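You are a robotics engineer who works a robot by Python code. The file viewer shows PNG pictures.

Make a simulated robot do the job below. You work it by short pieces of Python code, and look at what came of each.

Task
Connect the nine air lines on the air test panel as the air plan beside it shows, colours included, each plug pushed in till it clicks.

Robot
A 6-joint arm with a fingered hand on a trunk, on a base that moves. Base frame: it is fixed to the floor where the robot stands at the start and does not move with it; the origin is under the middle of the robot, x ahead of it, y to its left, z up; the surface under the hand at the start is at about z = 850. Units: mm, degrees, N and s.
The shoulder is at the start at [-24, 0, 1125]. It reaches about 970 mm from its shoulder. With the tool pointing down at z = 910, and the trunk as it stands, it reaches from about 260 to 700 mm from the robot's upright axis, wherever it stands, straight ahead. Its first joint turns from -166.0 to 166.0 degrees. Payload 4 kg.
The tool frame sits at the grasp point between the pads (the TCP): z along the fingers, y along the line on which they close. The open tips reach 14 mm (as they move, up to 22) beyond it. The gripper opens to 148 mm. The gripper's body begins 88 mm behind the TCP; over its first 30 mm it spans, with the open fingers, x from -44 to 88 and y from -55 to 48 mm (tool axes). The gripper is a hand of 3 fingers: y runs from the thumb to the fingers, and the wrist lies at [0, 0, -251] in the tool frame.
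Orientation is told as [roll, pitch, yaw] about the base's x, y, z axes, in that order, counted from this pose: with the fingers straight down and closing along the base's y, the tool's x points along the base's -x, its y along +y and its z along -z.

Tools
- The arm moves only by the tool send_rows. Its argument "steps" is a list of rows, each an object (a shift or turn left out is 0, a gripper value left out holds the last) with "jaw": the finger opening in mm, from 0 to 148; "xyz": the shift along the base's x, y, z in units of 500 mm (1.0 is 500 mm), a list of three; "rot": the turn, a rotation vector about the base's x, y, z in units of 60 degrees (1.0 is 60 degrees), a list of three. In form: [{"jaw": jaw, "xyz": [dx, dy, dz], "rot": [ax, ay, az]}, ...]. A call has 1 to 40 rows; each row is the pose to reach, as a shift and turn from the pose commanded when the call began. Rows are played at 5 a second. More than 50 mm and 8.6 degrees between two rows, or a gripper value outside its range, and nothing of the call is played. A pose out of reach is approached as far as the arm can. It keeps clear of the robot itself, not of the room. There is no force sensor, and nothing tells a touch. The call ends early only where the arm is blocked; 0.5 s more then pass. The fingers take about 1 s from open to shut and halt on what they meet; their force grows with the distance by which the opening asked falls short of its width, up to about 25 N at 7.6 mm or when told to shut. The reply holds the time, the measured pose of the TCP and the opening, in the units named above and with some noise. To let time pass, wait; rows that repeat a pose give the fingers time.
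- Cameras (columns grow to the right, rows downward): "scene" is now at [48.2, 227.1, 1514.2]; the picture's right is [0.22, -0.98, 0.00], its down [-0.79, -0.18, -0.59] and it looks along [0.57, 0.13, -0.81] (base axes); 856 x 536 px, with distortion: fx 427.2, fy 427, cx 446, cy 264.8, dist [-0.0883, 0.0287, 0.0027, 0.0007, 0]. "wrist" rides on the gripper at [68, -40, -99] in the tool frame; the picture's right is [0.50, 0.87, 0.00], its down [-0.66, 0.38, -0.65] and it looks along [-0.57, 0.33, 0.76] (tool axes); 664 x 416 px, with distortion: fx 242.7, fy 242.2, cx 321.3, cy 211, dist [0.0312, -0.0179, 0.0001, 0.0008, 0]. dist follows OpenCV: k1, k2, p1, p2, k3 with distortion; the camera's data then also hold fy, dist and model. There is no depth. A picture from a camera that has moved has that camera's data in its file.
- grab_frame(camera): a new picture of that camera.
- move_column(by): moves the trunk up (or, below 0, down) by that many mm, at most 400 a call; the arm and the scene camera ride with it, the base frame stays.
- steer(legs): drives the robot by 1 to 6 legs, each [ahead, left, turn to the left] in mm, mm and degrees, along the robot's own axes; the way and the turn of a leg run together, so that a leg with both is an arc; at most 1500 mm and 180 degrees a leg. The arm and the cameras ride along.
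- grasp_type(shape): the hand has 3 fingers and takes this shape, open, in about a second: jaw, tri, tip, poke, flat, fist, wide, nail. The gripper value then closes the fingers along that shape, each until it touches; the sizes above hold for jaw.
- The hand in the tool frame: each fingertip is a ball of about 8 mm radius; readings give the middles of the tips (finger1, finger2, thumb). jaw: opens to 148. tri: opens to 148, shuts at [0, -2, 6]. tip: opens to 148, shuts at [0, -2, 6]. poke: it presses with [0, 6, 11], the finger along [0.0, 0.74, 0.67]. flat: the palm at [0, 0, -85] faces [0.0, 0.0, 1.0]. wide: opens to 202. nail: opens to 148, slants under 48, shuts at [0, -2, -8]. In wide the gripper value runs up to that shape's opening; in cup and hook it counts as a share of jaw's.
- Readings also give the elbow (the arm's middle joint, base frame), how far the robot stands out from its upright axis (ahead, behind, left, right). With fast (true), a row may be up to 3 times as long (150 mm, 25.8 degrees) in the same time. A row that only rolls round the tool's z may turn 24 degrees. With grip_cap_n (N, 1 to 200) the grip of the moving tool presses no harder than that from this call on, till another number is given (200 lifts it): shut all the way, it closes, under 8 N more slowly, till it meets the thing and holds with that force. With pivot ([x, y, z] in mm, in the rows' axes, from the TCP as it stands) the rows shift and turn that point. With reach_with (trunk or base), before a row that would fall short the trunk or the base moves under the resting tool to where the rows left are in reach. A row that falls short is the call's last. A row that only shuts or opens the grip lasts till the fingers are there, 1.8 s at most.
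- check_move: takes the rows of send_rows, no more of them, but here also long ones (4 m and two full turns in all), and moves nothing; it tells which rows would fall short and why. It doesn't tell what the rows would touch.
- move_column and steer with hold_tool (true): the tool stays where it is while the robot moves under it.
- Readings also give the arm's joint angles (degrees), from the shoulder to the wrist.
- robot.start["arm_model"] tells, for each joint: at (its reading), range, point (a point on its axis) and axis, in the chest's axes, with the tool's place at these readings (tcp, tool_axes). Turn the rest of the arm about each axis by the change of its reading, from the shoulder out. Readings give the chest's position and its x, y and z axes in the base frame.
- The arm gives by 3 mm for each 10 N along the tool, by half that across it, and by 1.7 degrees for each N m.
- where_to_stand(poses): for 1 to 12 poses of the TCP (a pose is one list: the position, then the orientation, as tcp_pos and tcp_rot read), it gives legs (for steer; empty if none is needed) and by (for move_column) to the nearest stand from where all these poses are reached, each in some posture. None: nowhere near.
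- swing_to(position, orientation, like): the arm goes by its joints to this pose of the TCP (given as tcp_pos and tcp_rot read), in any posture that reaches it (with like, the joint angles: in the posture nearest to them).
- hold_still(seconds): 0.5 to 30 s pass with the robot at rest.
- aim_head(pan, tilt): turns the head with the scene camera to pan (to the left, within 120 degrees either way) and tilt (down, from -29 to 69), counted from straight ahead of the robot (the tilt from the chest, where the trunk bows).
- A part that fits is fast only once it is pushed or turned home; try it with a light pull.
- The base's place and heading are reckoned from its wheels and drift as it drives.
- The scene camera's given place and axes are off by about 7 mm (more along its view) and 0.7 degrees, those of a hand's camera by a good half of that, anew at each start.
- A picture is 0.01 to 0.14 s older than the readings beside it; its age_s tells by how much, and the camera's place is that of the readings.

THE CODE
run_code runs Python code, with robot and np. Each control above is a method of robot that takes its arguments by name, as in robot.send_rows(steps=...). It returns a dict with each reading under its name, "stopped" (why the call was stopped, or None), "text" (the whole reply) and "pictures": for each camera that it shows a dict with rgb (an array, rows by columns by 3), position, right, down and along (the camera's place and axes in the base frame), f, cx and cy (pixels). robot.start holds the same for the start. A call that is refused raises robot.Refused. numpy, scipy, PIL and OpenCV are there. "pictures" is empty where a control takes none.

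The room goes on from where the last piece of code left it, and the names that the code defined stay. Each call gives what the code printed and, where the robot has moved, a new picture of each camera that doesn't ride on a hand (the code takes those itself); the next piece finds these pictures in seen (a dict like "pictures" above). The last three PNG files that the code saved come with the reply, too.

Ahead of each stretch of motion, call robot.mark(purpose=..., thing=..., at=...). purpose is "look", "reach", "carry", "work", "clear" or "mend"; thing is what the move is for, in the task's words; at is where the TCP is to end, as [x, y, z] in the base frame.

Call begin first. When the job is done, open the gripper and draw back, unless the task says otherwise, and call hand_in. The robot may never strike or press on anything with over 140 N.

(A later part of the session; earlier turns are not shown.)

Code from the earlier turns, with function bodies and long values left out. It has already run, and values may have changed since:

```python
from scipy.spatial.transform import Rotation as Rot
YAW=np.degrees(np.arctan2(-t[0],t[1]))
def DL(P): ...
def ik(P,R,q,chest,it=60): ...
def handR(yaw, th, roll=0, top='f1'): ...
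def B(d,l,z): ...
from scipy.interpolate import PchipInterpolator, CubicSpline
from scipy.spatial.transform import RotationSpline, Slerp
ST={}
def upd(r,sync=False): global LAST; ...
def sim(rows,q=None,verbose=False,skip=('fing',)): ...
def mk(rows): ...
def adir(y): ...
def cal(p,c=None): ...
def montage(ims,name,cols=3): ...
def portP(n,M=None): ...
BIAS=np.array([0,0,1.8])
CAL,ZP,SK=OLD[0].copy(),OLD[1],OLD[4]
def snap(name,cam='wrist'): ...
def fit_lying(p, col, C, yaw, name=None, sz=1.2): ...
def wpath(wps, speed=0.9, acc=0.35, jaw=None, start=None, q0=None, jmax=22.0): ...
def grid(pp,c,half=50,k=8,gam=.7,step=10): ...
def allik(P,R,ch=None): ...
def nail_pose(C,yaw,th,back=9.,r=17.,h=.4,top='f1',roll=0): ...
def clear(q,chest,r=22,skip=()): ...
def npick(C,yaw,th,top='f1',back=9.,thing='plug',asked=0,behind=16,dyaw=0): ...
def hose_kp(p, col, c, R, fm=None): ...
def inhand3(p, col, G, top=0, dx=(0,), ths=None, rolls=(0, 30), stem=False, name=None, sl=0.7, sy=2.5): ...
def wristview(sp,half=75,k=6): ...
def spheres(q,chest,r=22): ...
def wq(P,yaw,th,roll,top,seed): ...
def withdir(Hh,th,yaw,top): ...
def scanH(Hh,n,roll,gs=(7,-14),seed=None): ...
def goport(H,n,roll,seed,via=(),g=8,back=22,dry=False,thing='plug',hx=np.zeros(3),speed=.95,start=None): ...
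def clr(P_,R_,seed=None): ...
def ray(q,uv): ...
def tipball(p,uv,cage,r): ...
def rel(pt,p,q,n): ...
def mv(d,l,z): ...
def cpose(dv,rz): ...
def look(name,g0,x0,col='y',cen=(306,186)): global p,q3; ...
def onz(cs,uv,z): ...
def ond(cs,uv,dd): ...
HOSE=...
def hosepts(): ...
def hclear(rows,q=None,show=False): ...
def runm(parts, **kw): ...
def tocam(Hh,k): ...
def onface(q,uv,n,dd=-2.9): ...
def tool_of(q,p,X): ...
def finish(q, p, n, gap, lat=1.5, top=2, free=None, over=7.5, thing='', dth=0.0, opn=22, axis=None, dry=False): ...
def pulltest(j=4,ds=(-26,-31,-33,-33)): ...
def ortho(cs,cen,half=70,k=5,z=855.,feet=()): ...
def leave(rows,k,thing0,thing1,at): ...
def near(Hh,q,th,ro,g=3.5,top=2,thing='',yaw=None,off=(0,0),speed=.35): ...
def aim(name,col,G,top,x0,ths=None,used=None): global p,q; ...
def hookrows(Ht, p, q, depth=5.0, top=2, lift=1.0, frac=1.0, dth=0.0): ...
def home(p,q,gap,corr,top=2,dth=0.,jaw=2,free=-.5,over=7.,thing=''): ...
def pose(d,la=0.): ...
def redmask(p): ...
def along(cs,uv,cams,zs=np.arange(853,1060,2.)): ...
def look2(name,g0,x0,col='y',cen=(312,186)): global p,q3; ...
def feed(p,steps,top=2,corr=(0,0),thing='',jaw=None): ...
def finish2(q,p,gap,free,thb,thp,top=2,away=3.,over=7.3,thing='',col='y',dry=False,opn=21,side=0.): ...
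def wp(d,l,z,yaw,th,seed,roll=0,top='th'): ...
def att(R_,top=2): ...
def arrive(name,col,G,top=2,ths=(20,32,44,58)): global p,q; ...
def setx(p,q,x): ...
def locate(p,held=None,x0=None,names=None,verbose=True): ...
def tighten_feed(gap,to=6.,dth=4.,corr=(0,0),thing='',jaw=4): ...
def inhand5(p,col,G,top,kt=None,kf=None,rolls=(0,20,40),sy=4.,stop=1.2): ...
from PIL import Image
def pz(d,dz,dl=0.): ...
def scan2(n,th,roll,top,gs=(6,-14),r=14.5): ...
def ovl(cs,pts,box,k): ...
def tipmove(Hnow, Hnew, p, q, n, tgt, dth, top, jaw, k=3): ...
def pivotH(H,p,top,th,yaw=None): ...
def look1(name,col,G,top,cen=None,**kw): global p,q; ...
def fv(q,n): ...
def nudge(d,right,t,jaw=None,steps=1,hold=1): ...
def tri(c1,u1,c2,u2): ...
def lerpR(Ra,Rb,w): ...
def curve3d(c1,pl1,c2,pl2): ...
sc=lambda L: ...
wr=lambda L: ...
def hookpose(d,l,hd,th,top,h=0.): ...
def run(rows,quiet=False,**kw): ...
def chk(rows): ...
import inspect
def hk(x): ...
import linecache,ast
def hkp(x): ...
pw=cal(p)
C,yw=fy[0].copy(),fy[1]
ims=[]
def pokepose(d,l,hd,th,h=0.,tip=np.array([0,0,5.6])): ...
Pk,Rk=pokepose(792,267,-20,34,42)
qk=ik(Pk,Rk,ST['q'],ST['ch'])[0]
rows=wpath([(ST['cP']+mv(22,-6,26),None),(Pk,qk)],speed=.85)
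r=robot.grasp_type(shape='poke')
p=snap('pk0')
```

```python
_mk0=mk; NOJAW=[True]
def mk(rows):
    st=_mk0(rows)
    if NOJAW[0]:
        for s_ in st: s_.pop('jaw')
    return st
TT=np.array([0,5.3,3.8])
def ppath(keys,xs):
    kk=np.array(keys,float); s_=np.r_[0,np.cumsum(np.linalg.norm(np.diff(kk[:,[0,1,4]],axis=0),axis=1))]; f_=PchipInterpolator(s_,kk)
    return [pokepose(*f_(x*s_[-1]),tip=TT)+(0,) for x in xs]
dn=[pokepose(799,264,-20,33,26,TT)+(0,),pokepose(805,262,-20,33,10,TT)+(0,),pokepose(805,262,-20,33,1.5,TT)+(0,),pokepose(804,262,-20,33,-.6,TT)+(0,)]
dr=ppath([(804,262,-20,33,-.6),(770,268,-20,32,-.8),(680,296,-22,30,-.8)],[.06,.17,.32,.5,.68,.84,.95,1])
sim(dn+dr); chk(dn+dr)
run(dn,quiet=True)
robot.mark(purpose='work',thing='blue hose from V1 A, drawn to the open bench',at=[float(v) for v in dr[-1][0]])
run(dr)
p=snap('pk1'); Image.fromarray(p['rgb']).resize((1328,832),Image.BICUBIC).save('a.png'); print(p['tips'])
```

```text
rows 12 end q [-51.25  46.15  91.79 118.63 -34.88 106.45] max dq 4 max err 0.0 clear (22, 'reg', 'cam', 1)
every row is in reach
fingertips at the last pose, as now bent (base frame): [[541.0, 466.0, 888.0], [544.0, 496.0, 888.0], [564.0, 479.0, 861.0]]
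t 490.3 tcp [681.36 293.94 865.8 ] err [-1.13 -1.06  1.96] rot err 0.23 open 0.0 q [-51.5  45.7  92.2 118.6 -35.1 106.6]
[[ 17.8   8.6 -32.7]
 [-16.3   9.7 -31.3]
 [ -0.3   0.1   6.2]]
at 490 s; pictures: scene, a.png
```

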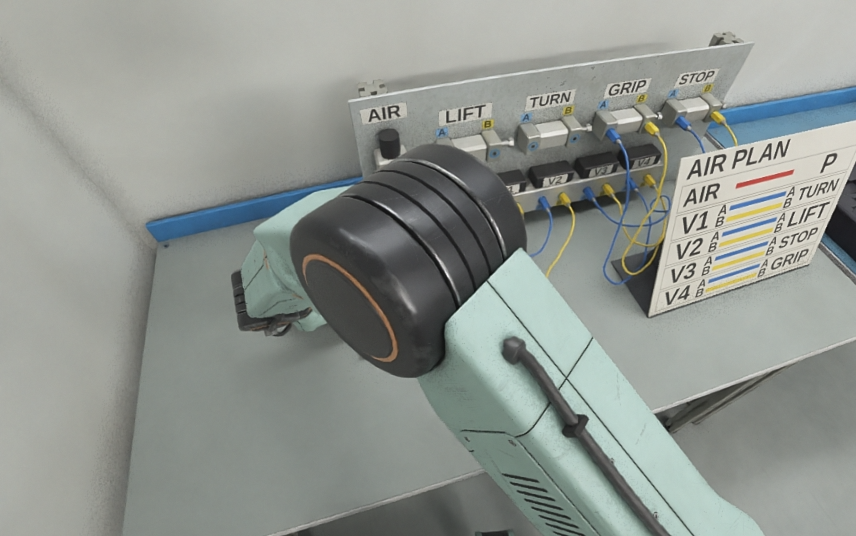

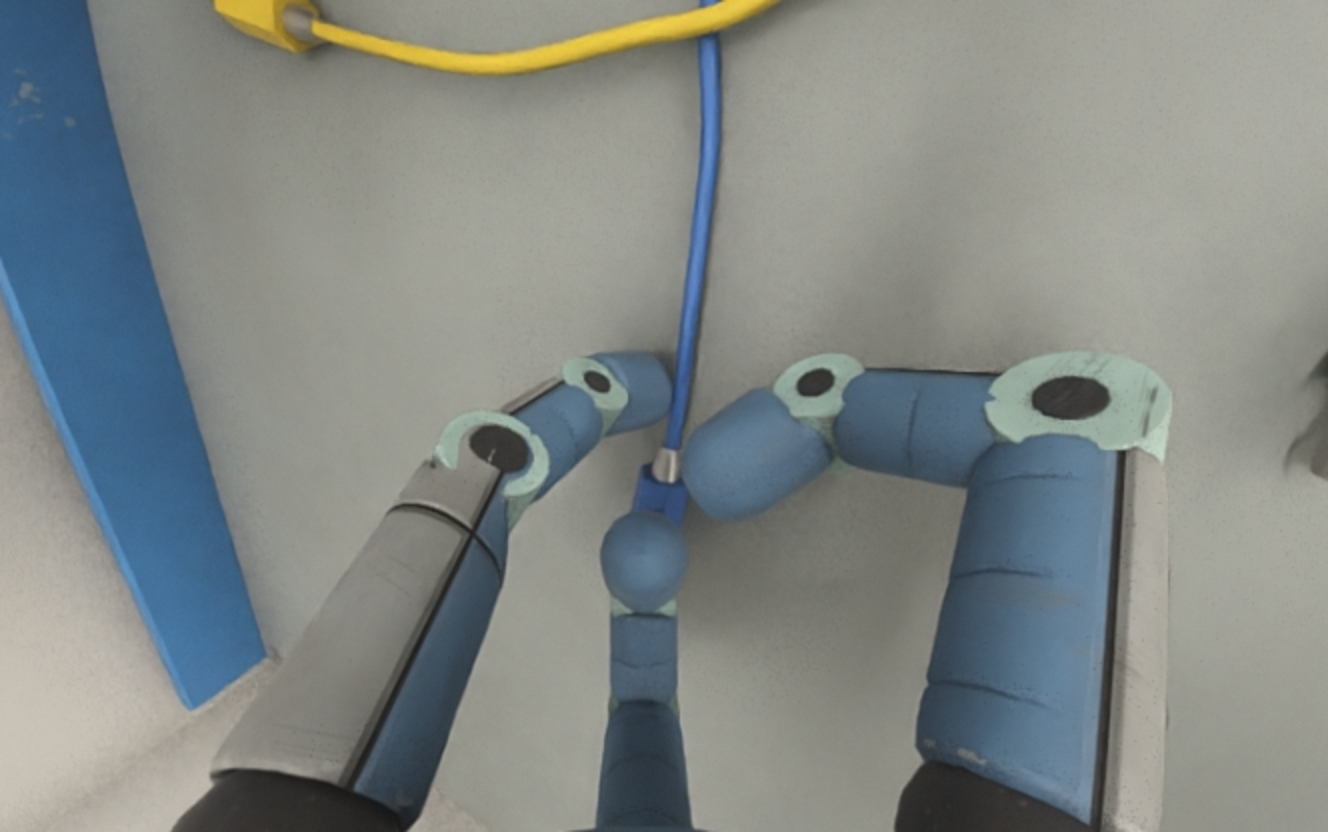

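```python
TT=np.array([0,0.2,6.0])
pw=cal(p); ortho(pw,(730,290),120,4,z=858.).save('a.png')
print(DL(onz(pw,(334,233),ZP)),DL(onz(pw,(150,11),ZP)))
```

```text
[670.18 314.92 859.92] [802.88 226.88 859.92]
at 490 s; pictures: a.png
```

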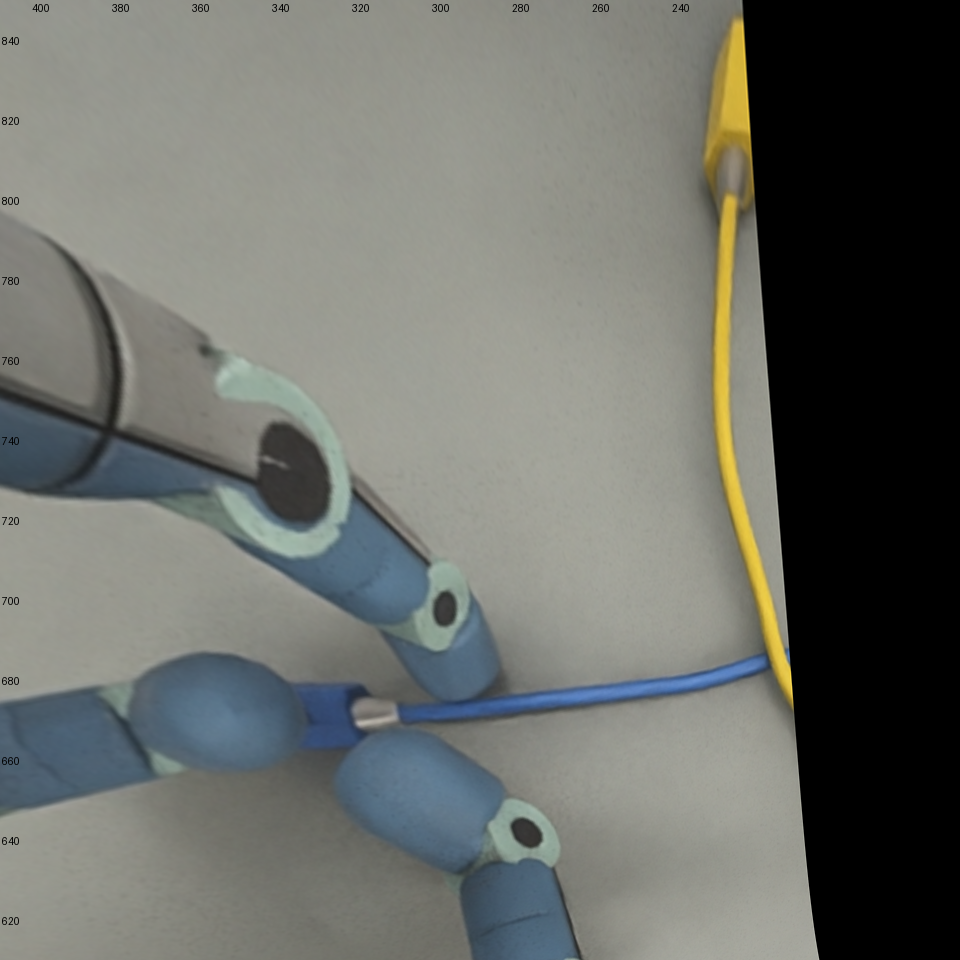

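```python
for d_,l_,h_ in [(818,250,0),(815,260,3),(808,272,15),(805,285,15),(800,290,25),(795,305,25),(790,310,35),(775,325,45),(670,331,92),(670,300,92)]:
    for dy in (0,-8):
        Pg,Rg=nail_pose(B(d_,l_,ZP),YAW+h_+dy,39,back=7.5,top='th'); A_=allik(Pg,Rg)
        q_=[x for x in A_ if x[3]>0][:1]
        print(d_,l_,h_,dy,q_[0].round(0) if q_ else A_,[c for c in clear(q_[0],ST['ch'],r=21.5) if c[1]!='table'][:2] if q_ else '')
```

```text
818 250 0 0 [-38.  53.  80. 101. -17.  92.] [(-4, 'panel', 'cam'), (11, 'reg', 'cam')]
818 250 0 -8 [-40.  54.  77. 106. -24.  94.] [(5, 'panel', 'cam'), (14, 'reg', 'cam')]
815 260 3 0 [-39.  53.  80. 100. -16.  91.] [(-5, 'panel', 'cam'), (17, 'reg', 'cam')]
815 260 3 -8 [-41.  54.  78. 105. -22.  94.] [(5, 'panel', 'cam'), (20, 'reg', 'cam')]
808 272 15 0 [-37.  52.  83.  94.  -7.  87.] [(-9, 'panel', 'cam'), (23, 'reg', 'cam')]
808 272 15 -8 [-39.  52.  82.  97. -13.  92.] [(0, 'panel', 'cam'), (25, 'reg', 'cam')]
805 285 15 0 [-38.  52.  82.  96.  -8.  86.] [(4, 'panel', 'cam'), (34, 'reg', 'cam')]
805 285 15 -8 [-40.  53.  81.  98. -14.  91.] [(11, 'panel', 'cam'), (36, 'reg', 'cam')]
800 290 25 0 [-36.  51.  83.  11.   1. 161.] [(7, 'panel', 'cam'), (39, 'reg', 'cam')]
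800 290 25 -8 [-38.  52.  83.  92.  -6.  88.] [(9, 'panel', 'cam'), (39, 'reg', 'cam')]
795 305 25 0 [-38.  52.  83. 116.  -1.  58.] [(22, 'panel', 'cam'), (52, 'reg', 'cam')]
795 305 25 -8 [-40.  52.  83.  93.  -7.  88.] [(25, 'panel', 'cam'), (53, 'reg', 'cam')]
790 310 35 0 [-36.  52.  82.  71.   7.  94.] [(29, 'panel', 'cam'), (57, 'plugs', 'fore')]
790 310 35 -8 [-38.  51.  83.   9.   0. 163.] [(28, 'panel', 'cam'), (58, 'reg', 'cam')]
775 325 45 0 [-35.  52.  82.  71.  14.  86.] [(48, 'panel', 'cam'), (52, 'plugs', 'fore')]
775 325 45 -8 [-37.  51.  84.  80.   7.  84.] [(45, 'panel', 'cam'), (73, 'plugs', 'fore')]
670 331 92 0 [-32.  51.  83.  53.  44.  61.] [(22, 'plugs', 'wrist'), (41, 'reg', 'wrist')]
670 331 92 -8 [-32.  49.  88.  60.  38.  61.] [(40, 'plugs', 'wrist'), (57, 'reg', 'wrist')]
670 300 92 0 [-29.  50.  85.  53.  45.  58.] [(5, 'plugs', 'wrist'), (31, 'reg', 'wrist')]
670 300 92 -8 [-29.  48.  90.  60.  39.  58.] [(19, 'plugs', 'wrist'), (51, 'reg', 'wrist')]
at 490 s; pictures: none, as the robot has not moved
```

```python
hop=[pokepose(*a_,TT)+(0,) for a_ in [(689,292,-22,30,8),(703,280,-24,31,22),(732,256,-29,32,27),(763,230,-33,33,25),(779,216,-35,33,15),(782,214,-35,33,4),(782,214,-35,33,-.3)]]
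sw=ppath([(782,214,-35,33,-.3),(776,255,-22,34,-.5),(752,292,-8,35,-.5)],[.07,.2,.38,.57,.75,.9,.98,1])
sim(hop+sw); chk(hop+sw)
robot.mark(purpose='reach',thing='yellow hose from V1 B',at=[float(v) for v in hop[-1][0]])
run(hop,quiet=True)
robot.mark(purpose='work',thing='yellow hose from V1 B, swung to the open bench',at=[float(v) for v in sw[-1][0]])
run(sw)
p=snap('pk2'); Image.fromarray(p['rgb']).resize((1328,832),Image.BICUBIC).save('a.png'); print(p['tips'])
pw=cal(p); ortho(pw,(730,290),120,4,z=858.).save('b.png')
```

```text
rows 15 end q [-46.48  49.04  86.91 107.62 -26.45  99.49] max dq 6 max err 0.0 clear (22, 'reg', 'cam', 5)
every row is in reach
fingertips at the last pose, as now bent (base frame): [[607.0, 475.0, 887.0], [601.0, 507.0, 886.0], [633.0, 496.0, 861.0]]
t 494.1 tcp [745.34 293.78 864.5 ] err [-3.42  1.32  1.27] rot err 0.23 open 0.0 q [-46.7  48.6  87.6 107.2 -26.4 100.1]
[[ 17.8   8.6 -32.7]
 [-16.3   9.7 -31.3]
 [ -0.3   0.1   6.2]]
at 494 s; pictures: scene, a.png, b.png
```

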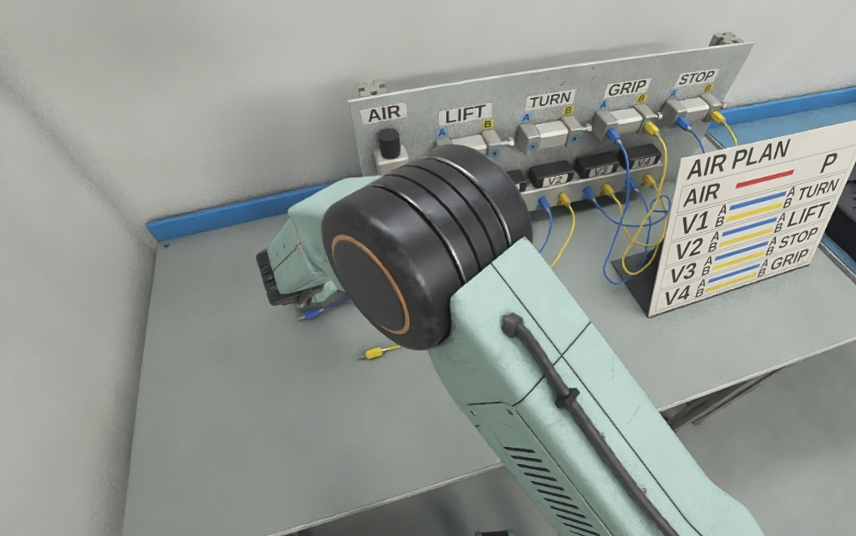

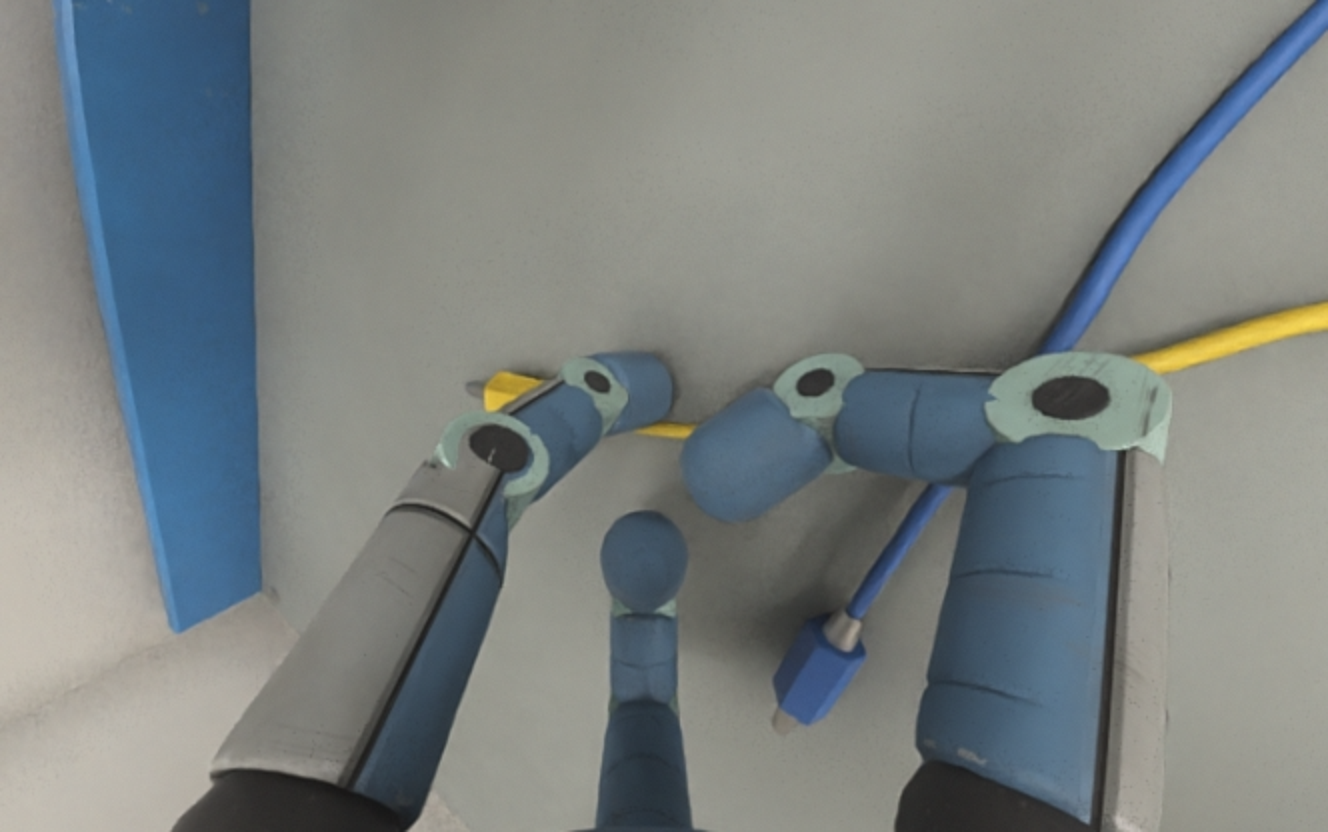

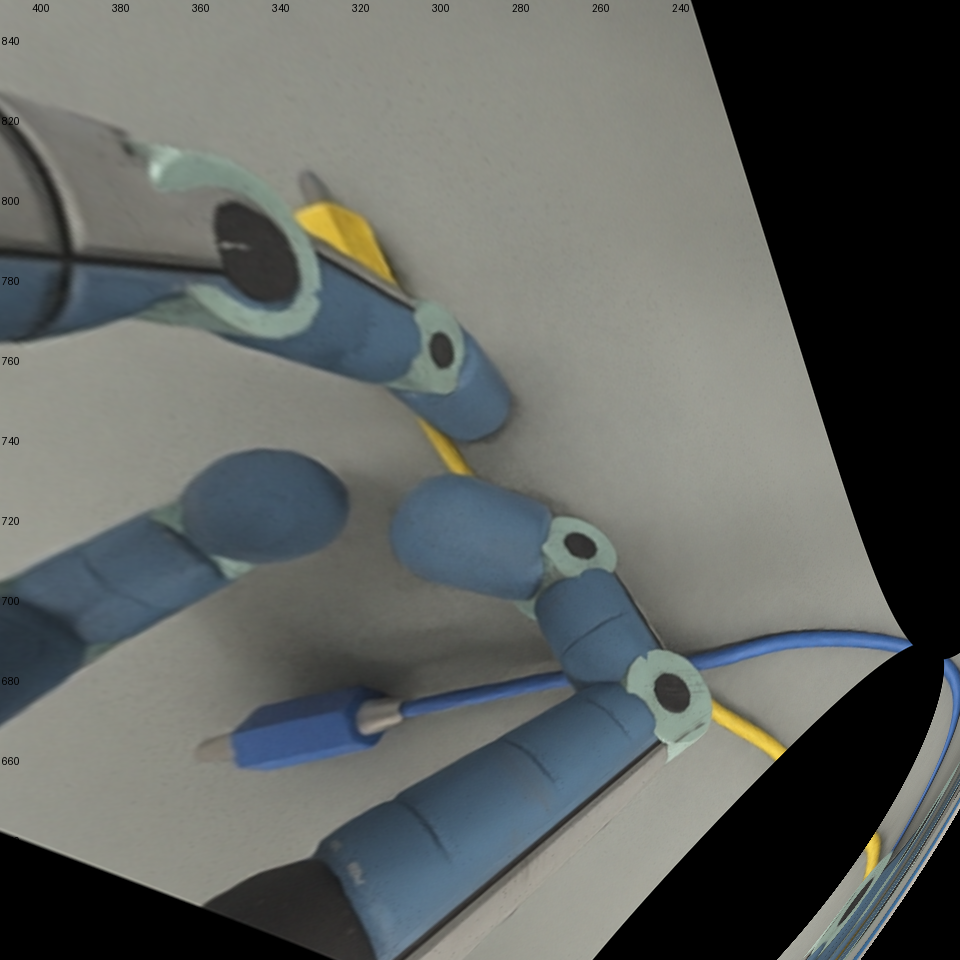

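```python
more=[pokepose(*a_,TT)+(0,) for a_ in [(749,298,-6,35,-.3),(745,305,-4,35,0),(746,305,-2,35,6)]]
Cg=B(770,337,ZP); Pg,Rg=nail_pose(Cg,YAW+40,39,back=7.5,top='th'); qg=[x for x in allik(Pg,Rg) if x[3]>0][0]; print(DL(Pg),qg)
Pu=Pg+[0,0,58]-adir(YAW+40)*8; qu=ik(Pu,Rg,qg,ST['ch'])[0]; print(qu)
up=wpath([(more[-1][0]+mv(3,2,20),None),(Pu,qu)],speed=.9,start=more[-1]); up[-1]=(Pu,Rg,0)
sim(more+up,verbose=True); chk(more+up)
```

```text
[773.32 339.78 857.42] [-37.81  51.17  83.92  76.5    8.57  85.53]
[-38.02  44.01  87.12  54.25  10.11 108.21]
0 [745.74 298.34 863.43] [-46.73  48.73  87.63 106.42 -25.36  99.3 ] 0.0 1 (63, 'table', 'hand-92')
1 [741.73 305.23 863.73] [-47.12  48.42  88.38 105.2  -24.36  99.22] 0.0 1 (64, 'table', 'hand-92')
2 [742.72 305.11 869.73] [-46.7   47.49  89.03 105.27 -23.02  97.1 ] 0.0 2 (68, 'reg', 'cam')
3 [742.84 305.18 873.24] [-46.18  46.64  90.32 102.21 -21.02  97.75] 0.0 3 (65, 'reg', 'cam')
4 [743.63 305.68 880.01] [-45.01  45.16  92.42  95.94 -16.95  99.12] 0.0 6 (60, 'reg', 'cam')
5 [745.34 306.81 888.17] [-43.3   43.64  94.14  87.74 -11.61 100.89] 0.0 8 (54, 'reg', 'cam')
6 [748.13 309.58 895.66] [-41.56  42.71  94.58  79.6   -6.24 102.56] 0.0 8 (51, 'reg', 'cam')
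7 [752.98 315.7  902.5 ] [-40.09  42.52  93.48  72.81  -0.97 103.01] 0.0 7 (48, 'panel', 'cam')
8 [759.14 323.87 908.77] [-38.93  42.94  91.15  63.61   4.19 105.98] 0.0 9 (47, 'panel', 'cam')
9 [764.45 330.98 913.28] [-38.27  43.6   88.6   57.42   8.15 107.4 ] 0.0 6 (51, 'panel', 'cam')
10 [767.19 334.64 915.42] [-38.02  44.01  87.11  54.22  10.11 108.24] 0.0 3 (54, 'panel', 'cam')
rows 11 end q [-38.02  44.01  87.11  54.22  10.11 108.24] max dq 9 max err 0.0 clear (47, 'panel', 'cam', 8)
every row is in reach
fingertips at the last pose, as now bent (base frame): [[635.0, 509.0, 938.0], [607.0, 527.0, 936.0], [637.0, 544.0, 913.0]]
at 494 s; pictures: scene
```

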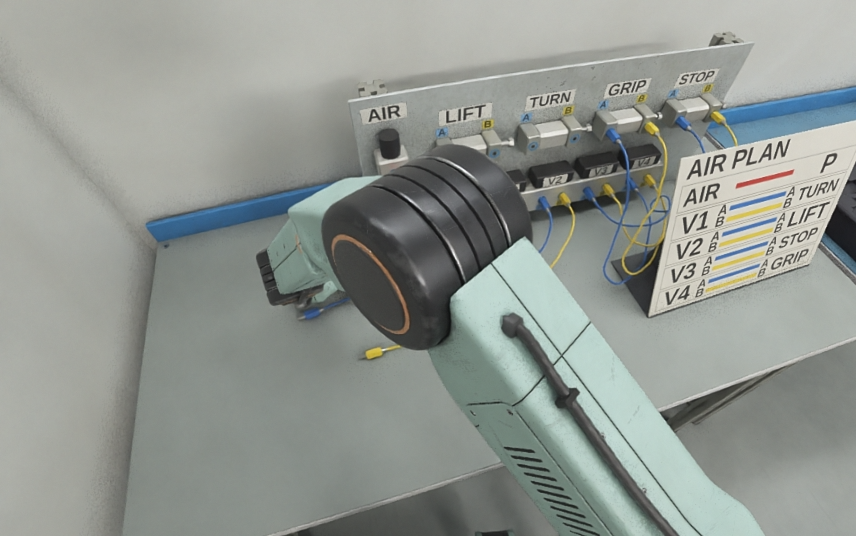

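```python
def mixrow(a,b,f): return (a[0]*(1-f)+b[0]*f,Slerp([0,1],Rot.from_matrix([a[1],b[1]]))(f).as_matrix(),a[2]*(1-f)+b[2]*f)
allr=more+up
up2=[mixrow(allr[i],allr[i+1],.68) for i in range(3,9)]+[up[-1]]
sim(more+up2,verbose=True)
run(more[:2],quiet=True)
robot.mark(purpose='reach',thing='yellow plug of the line from V1 B',at=[float(v) for v in Pg])
run(more[2:]+up2)
r=robot.grasp_type(shape='nail'); upd(r); ST['jaw']=r['opening']; NOJAW[0]=False; print(r['opening'],r['fingertips'],ST['q'])
p=snap('pk3'); Image.fromarray(p['rgb']).resize((1328,832),Image.BICUBIC).save('a.png')
pw=cal(p); ortho(pw,(740,320),100,4,z=858.).save('b.png')
```

```text
0 [745.74 298.34 863.43] [-46.73  48.73  87.63 106.42 -25.36  99.3 ] 0.0 1 (63, 'table', 'hand-92')
1 [741.73 305.23 863.73] [-47.12  48.42  88.38 105.2  -24.36  99.22] 0.0 1 (64, 'table', 'hand-92')
2 [742.72 305.11 869.73] [-46.7   47.49  89.03 105.27 -23.02  97.1 ] 0.0 2 (68, 'reg', 'cam')
3 [743.38 305.52 877.84] [-45.4   45.61  91.79  98.06 -18.25  98.58] 0.0 7 (61, 'reg', 'cam')
4 [744.79 306.45 885.56] [-43.86  44.1   93.66  90.68 -13.32 100.02] 0.0 7 (56, 'reg', 'cam')
5 [747.24 308.7  893.26] [-42.13  42.97  94.51  82.65  -7.97 101.58] 0.0 8 (52, 'reg', 'cam')
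6 [751.43 313.74 900.31] [-40.56  42.55  93.9   75.91  -2.68 101.93] 0.0 7 (50, 'panel', 'cam')
7 [757.17 321.26 906.76] [-39.29  42.77  91.97  64.73   2.5  106.83] 0.0 11 (46, 'panel', 'cam')
8 [762.75 328.7  911.83] [-38.47  43.37  89.45  58.98   6.86 107.36] 0.0 6 (49, 'panel', 'cam')
9 [767.19 334.64 915.42] [-38.02  44.01  87.12  54.25  10.11 108.21] 0.0 5 (54, 'panel', 'cam')
rows 10 end q [-38.02  44.01  87.12  54.25  10.11 108.21] max dq 11 max err 0.0 clear (46, 'panel', 'cam', 7)
t 497.1 tcp [763.8  334.27 917.9 ] err [-3.39 -0.37  2.48] rot err 0.23 open 0.0 q [-38.   43.5  87.8  54.2  10.3 108.5]
146.4 [[69.2, 40.1, 6.2], [-69.8, 39.3, 6.0], [-0.5, -77.2, 7.1]] [-38.   43.5  87.7  54.7  10.3 108.1]
at 498 s; pictures: scene, a.png, b.png
```

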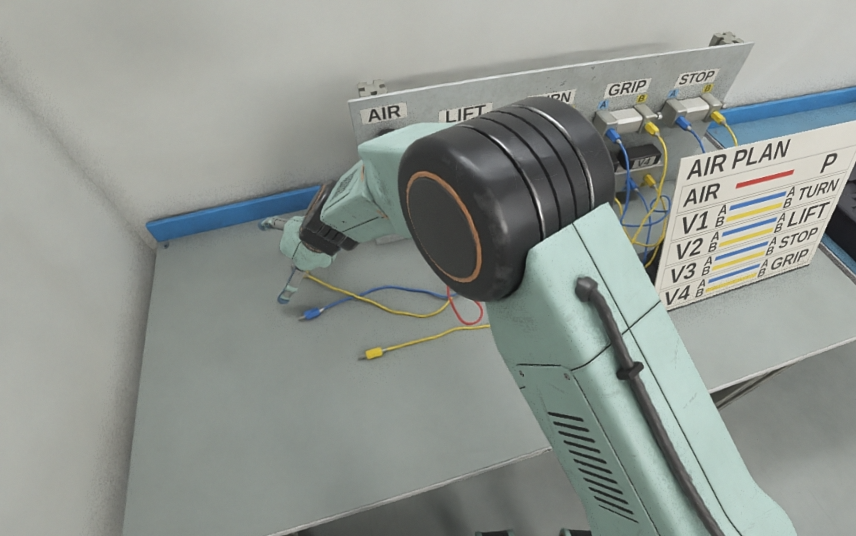

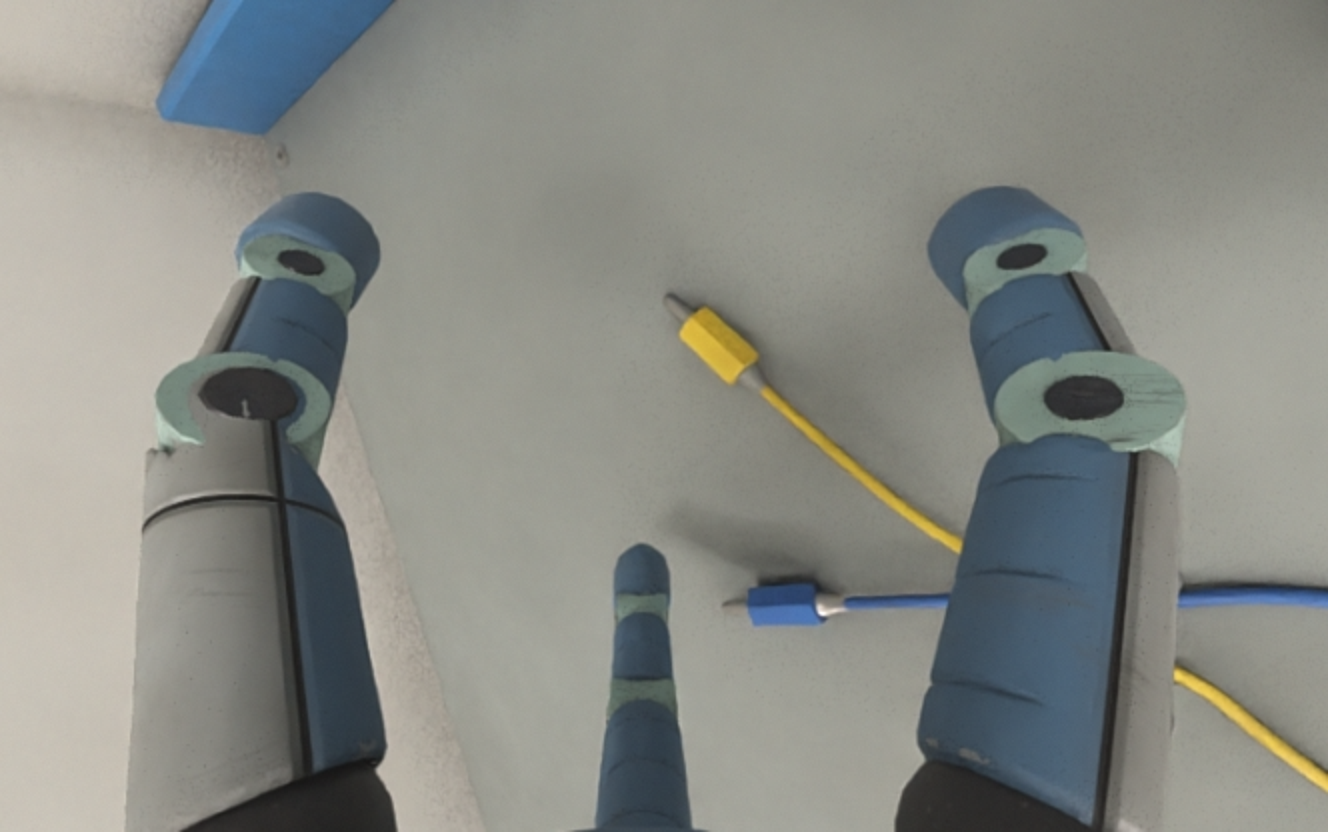

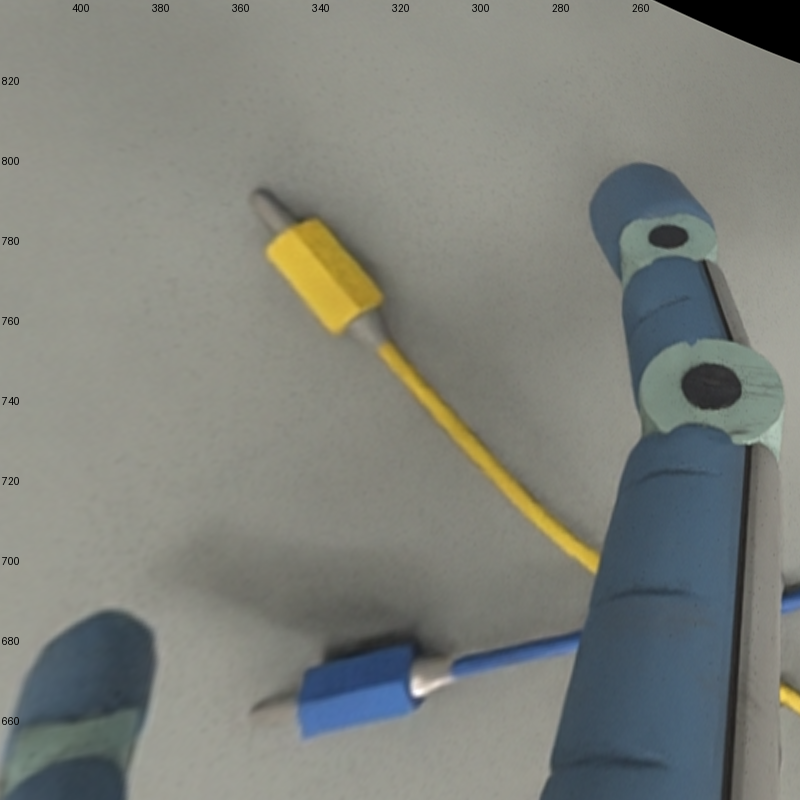

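```python
fy=fit_lying(p,'y',B(771,338,ZP),YAW+39,sz=.6); fy[2].save('a.png')
fb=fit_lying(p,'b',B(670,331,ZP),YAW+100,sz=.6)
```

```text
plug [773.91 337.74 859.75] yaw 39.8 edges 90 35 True rms 0.15
plug [672.09 328.17 859.9 ] yaw 102.8 edges 82 19 True rms 0.62
at 498 s; pictures: a.png
```

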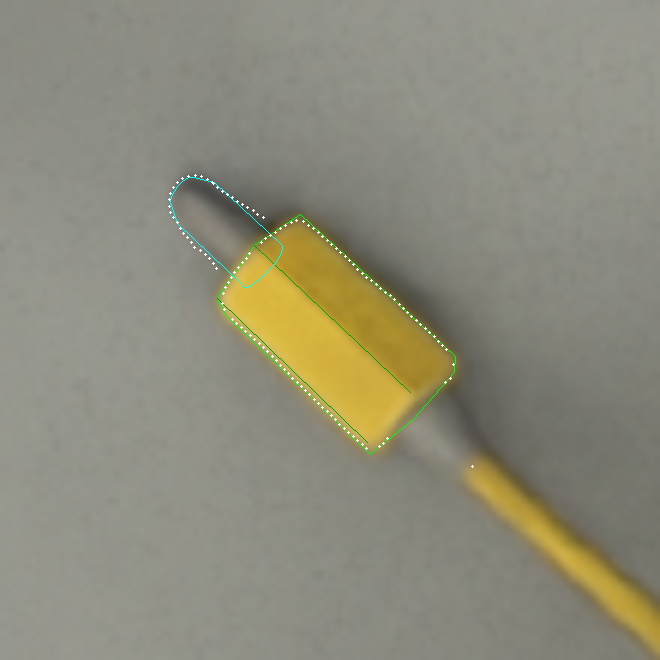

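```python
srcs={i:''.join(linecache.getlines('code%d'%i)) for i in range(200,368)}
idx=[i for i,s_ in srcs.items() if 'npick(' in s_]; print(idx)
print([(i,__import__('re').findall(r"USED\[[^\]]*\]",s_)) for i,s_ in srcs.items() if 'USED[' in s_])
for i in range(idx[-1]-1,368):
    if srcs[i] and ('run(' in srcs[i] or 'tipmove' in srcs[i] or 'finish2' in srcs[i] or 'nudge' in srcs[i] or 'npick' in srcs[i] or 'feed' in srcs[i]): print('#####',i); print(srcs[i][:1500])
```

```text
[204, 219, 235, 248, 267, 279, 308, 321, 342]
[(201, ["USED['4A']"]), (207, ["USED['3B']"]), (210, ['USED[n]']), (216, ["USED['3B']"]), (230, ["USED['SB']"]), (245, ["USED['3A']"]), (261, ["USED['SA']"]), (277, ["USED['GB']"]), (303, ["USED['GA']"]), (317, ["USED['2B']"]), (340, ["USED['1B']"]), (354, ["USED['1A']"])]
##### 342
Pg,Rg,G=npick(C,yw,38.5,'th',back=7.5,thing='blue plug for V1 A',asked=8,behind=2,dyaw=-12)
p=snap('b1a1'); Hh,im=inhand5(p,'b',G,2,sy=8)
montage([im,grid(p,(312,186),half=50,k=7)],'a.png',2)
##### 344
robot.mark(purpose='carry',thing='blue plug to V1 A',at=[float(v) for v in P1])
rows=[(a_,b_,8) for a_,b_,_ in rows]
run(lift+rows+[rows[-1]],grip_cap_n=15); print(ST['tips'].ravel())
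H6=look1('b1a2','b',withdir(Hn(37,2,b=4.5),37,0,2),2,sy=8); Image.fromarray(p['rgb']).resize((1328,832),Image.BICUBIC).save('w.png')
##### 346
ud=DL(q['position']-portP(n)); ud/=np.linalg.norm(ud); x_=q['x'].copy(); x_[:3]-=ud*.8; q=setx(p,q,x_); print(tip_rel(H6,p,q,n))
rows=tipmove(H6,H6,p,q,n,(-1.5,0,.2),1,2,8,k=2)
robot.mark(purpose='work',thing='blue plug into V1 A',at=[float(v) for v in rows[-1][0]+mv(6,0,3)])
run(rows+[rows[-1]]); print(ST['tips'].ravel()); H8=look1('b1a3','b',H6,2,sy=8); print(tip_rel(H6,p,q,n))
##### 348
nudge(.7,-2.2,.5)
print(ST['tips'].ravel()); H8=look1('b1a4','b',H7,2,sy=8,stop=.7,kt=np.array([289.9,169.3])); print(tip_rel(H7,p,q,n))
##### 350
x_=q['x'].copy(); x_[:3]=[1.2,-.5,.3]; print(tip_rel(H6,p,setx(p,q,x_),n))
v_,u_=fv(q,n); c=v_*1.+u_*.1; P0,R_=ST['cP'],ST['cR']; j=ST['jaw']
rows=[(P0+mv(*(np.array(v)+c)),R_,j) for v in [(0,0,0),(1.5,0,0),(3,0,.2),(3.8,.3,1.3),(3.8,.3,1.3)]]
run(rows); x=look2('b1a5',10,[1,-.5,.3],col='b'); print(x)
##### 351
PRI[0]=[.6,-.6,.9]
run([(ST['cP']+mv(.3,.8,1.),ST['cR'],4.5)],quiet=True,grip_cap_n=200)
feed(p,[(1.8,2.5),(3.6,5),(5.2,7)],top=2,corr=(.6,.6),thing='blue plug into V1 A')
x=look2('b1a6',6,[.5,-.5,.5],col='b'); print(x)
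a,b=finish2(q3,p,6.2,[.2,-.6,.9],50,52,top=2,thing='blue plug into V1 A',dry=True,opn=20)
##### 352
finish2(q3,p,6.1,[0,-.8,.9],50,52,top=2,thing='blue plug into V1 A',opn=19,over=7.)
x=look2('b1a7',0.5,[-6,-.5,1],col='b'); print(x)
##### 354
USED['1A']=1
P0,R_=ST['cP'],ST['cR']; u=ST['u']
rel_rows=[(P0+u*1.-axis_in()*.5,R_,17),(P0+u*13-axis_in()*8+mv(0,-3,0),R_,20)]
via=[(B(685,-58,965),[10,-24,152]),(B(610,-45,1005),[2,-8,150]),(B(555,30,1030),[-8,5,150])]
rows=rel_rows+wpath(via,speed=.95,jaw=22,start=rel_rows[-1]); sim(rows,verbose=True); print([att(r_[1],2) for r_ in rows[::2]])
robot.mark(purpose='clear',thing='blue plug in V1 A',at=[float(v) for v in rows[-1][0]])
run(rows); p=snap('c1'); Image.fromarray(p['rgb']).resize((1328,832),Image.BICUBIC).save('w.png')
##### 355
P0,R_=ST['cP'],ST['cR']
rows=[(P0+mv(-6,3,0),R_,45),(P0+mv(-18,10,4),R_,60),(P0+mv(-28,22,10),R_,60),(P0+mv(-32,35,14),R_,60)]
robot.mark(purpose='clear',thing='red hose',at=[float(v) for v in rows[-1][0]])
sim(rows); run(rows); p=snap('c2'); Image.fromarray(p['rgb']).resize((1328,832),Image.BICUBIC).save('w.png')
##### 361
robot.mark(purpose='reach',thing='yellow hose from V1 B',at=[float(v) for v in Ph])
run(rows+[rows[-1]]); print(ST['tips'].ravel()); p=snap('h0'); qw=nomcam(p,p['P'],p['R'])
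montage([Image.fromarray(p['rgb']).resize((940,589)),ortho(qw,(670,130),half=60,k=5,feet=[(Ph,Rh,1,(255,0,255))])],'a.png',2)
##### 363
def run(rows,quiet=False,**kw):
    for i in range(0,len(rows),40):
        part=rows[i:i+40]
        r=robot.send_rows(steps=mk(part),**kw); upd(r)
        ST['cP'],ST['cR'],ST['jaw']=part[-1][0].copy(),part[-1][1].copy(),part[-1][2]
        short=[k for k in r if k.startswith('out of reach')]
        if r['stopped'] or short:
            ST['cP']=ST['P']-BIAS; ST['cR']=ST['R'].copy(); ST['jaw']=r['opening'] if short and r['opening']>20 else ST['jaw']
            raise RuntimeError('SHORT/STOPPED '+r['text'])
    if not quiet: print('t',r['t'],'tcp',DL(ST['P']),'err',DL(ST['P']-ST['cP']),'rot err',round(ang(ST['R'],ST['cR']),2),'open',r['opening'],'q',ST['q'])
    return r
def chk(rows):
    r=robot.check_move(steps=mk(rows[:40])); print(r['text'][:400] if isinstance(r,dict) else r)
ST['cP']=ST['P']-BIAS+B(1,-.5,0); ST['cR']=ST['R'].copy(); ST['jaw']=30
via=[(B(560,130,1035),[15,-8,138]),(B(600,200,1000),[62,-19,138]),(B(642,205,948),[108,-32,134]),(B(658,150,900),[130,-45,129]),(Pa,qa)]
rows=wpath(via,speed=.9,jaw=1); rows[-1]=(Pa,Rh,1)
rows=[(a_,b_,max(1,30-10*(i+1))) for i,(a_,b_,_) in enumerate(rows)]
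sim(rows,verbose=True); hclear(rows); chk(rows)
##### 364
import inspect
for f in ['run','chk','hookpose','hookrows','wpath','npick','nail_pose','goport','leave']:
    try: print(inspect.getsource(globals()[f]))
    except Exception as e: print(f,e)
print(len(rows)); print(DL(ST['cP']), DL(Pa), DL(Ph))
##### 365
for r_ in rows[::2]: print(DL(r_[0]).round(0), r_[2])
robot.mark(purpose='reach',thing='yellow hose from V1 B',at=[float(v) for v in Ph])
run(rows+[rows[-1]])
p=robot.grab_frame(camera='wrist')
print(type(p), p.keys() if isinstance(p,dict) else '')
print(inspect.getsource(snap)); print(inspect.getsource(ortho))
at 498 s; pictures: none, as the robot has not moved
```

```python
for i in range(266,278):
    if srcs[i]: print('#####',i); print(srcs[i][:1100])
C,yw=fy[0].copy(),fy[1]; C[2]=ZP
Pg,Rg=nail_pose(C,yw,39,back=7.5,top='th'); Pa=Pg+[0,0,17]-adir(yw)*2
P0,R_=ST['cP'],ST['cR']
rows=[(P0+(Pa-P0)*w,lerpR(R_,Rg,w),j) for w,j in [(.03,105),(.15,65),(.4,35),(.7,27),(.92,27),(1,27)]]
sim(rows)
robot.mark(purpose='reach',thing='yellow plug for TURN B',at=[float(v) for v in Pg])
run(rows+[rows[-1]]); print(ST['tips'].ravel())
p=snap('y2b0'); fy=fit_lying(p,'y',C,yw,sz=.6)
montage([fy[2],ortho(cal(p),(740,320),82,4,z=858.,feet=[(Pg,Rg,27,(255,0,255))])],'a.png',2)
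```

```text
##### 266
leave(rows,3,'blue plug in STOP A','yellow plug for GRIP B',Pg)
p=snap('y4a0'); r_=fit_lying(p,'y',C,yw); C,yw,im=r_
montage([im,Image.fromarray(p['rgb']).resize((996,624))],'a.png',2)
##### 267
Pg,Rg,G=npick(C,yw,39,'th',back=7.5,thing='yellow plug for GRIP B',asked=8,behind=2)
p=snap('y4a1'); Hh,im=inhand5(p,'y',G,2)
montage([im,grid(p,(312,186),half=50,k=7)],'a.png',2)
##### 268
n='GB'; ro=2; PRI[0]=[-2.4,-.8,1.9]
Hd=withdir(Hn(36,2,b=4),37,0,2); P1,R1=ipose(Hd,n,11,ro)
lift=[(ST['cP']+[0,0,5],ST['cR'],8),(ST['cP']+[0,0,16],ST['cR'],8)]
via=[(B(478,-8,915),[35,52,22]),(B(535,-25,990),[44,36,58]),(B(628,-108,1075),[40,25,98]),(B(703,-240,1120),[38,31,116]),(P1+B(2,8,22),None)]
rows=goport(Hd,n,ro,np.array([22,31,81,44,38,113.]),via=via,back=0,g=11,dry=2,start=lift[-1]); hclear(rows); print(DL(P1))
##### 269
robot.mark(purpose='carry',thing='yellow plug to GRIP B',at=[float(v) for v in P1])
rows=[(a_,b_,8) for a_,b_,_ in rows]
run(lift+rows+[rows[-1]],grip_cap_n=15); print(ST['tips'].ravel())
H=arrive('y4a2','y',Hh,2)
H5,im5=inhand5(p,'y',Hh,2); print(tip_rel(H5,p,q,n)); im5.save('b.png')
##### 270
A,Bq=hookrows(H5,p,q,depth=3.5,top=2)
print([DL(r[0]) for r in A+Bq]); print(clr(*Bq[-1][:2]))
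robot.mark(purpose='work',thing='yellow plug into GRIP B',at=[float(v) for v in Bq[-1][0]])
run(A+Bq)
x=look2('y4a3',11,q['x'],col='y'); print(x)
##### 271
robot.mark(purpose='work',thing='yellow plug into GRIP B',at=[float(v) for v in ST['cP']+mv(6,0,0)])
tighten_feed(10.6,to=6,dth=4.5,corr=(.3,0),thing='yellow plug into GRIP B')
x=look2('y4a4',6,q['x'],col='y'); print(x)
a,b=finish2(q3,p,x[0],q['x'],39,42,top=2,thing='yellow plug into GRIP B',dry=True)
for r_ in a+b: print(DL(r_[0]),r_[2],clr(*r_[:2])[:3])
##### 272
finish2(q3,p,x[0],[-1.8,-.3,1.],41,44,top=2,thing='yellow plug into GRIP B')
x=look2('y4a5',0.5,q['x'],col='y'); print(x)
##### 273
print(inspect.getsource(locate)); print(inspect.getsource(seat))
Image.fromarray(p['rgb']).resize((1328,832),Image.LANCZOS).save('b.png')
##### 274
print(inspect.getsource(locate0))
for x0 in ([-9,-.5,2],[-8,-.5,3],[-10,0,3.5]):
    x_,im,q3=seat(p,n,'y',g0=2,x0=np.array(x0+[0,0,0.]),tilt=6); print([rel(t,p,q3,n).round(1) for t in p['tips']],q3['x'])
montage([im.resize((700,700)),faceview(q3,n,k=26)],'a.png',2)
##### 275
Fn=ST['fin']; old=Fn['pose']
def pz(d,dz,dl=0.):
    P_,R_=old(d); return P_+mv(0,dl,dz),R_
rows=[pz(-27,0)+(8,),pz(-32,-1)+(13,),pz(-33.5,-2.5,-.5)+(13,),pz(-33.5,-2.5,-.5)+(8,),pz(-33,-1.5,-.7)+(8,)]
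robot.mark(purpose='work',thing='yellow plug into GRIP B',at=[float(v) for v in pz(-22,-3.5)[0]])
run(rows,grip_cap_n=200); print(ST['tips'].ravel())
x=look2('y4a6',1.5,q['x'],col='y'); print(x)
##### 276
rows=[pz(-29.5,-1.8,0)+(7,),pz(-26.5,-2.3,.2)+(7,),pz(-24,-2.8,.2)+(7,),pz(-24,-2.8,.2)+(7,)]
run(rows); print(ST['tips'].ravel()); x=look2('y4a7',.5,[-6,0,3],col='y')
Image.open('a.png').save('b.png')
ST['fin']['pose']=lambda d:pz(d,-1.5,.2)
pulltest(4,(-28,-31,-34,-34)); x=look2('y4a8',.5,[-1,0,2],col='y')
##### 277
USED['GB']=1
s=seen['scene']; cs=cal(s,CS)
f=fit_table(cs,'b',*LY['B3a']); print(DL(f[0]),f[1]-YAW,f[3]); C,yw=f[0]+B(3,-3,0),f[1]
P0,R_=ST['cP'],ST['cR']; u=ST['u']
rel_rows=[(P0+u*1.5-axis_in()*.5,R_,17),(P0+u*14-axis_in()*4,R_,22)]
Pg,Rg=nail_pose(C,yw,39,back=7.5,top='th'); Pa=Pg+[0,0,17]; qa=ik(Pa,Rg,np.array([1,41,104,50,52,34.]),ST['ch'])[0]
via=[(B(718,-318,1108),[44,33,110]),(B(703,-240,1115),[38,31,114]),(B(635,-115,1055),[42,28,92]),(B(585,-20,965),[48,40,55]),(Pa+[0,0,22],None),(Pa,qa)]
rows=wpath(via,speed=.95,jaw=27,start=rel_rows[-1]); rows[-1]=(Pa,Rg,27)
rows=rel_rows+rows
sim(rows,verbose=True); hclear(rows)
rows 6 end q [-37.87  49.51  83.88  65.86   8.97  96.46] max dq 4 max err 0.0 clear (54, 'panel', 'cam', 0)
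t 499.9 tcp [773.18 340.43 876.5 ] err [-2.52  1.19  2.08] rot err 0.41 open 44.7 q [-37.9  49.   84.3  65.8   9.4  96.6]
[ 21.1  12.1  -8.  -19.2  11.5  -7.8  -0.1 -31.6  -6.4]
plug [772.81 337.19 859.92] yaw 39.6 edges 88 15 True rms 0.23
at 500 s; pictures: scene, a.png
```

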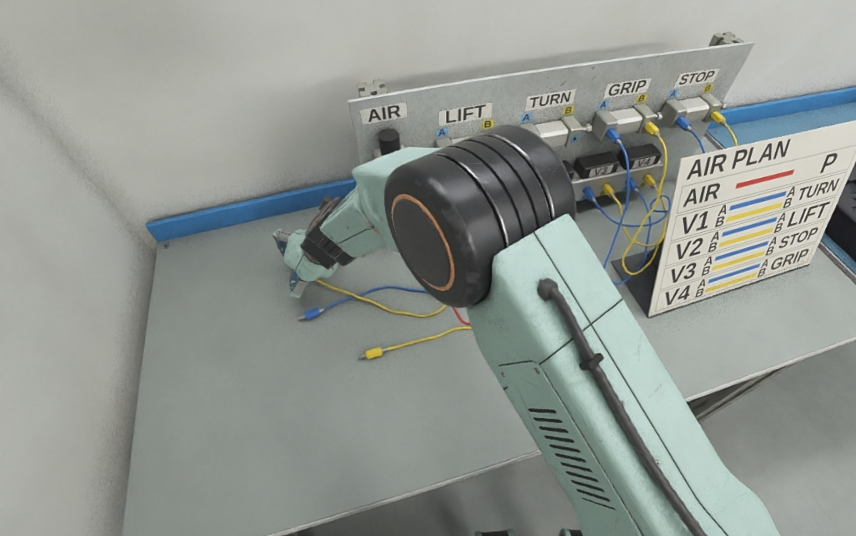

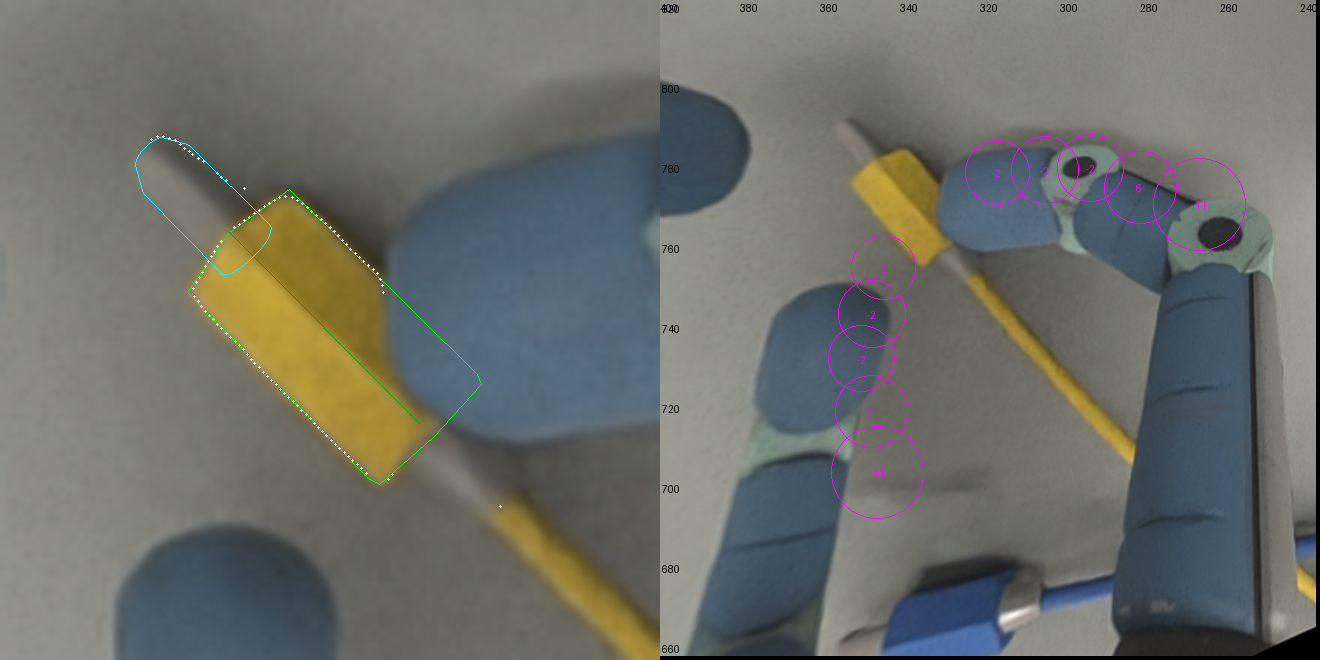

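```python
C,yw=fy[0].copy(),fy[1]; C[2]=ZP
Pg,Rg,G=npick(C,yw,39,'th',back=7.5,thing='yellow plug for TURN B',asked=8,behind=2)
p=snap('y2b1'); Hh,im=inhand5(p,'y',G,2,sy=8)
montage([im,grid(p,(312,186),half=50,k=7)],'a.png',2)
print({k:np.round([DL(x) for x in v][::max(1,len(v)//6)]) for k,v in HOSE.items()} if 0 else list(HOSE))
```

```text
t 501.9 tcp [773.57 340.   858.3 ] err [-2.58  0.05  2.48] rot err 0.28 open 14.4 q [-37.9  51.1  83.8  73.7   8.5  88.9]
closed [ 13.9   5.3  -8.9 -12.6   4.8  -8.1  -0.2 -12.7 -11.1]
fit c [ 0.8 -0.3 -4. ] yaw 3.0 th 39.0 tip [21.5  1.1 12.8] tips [ -8.5 -13.2  -0.6  -6.2  13.3   0.2   4.8  -0.3  13. ] score [51, 51, 51]
['LA', 'AIR', '2A', 'GA', '2B', '1B']
at 502 s; pictures: scene, a.png
```

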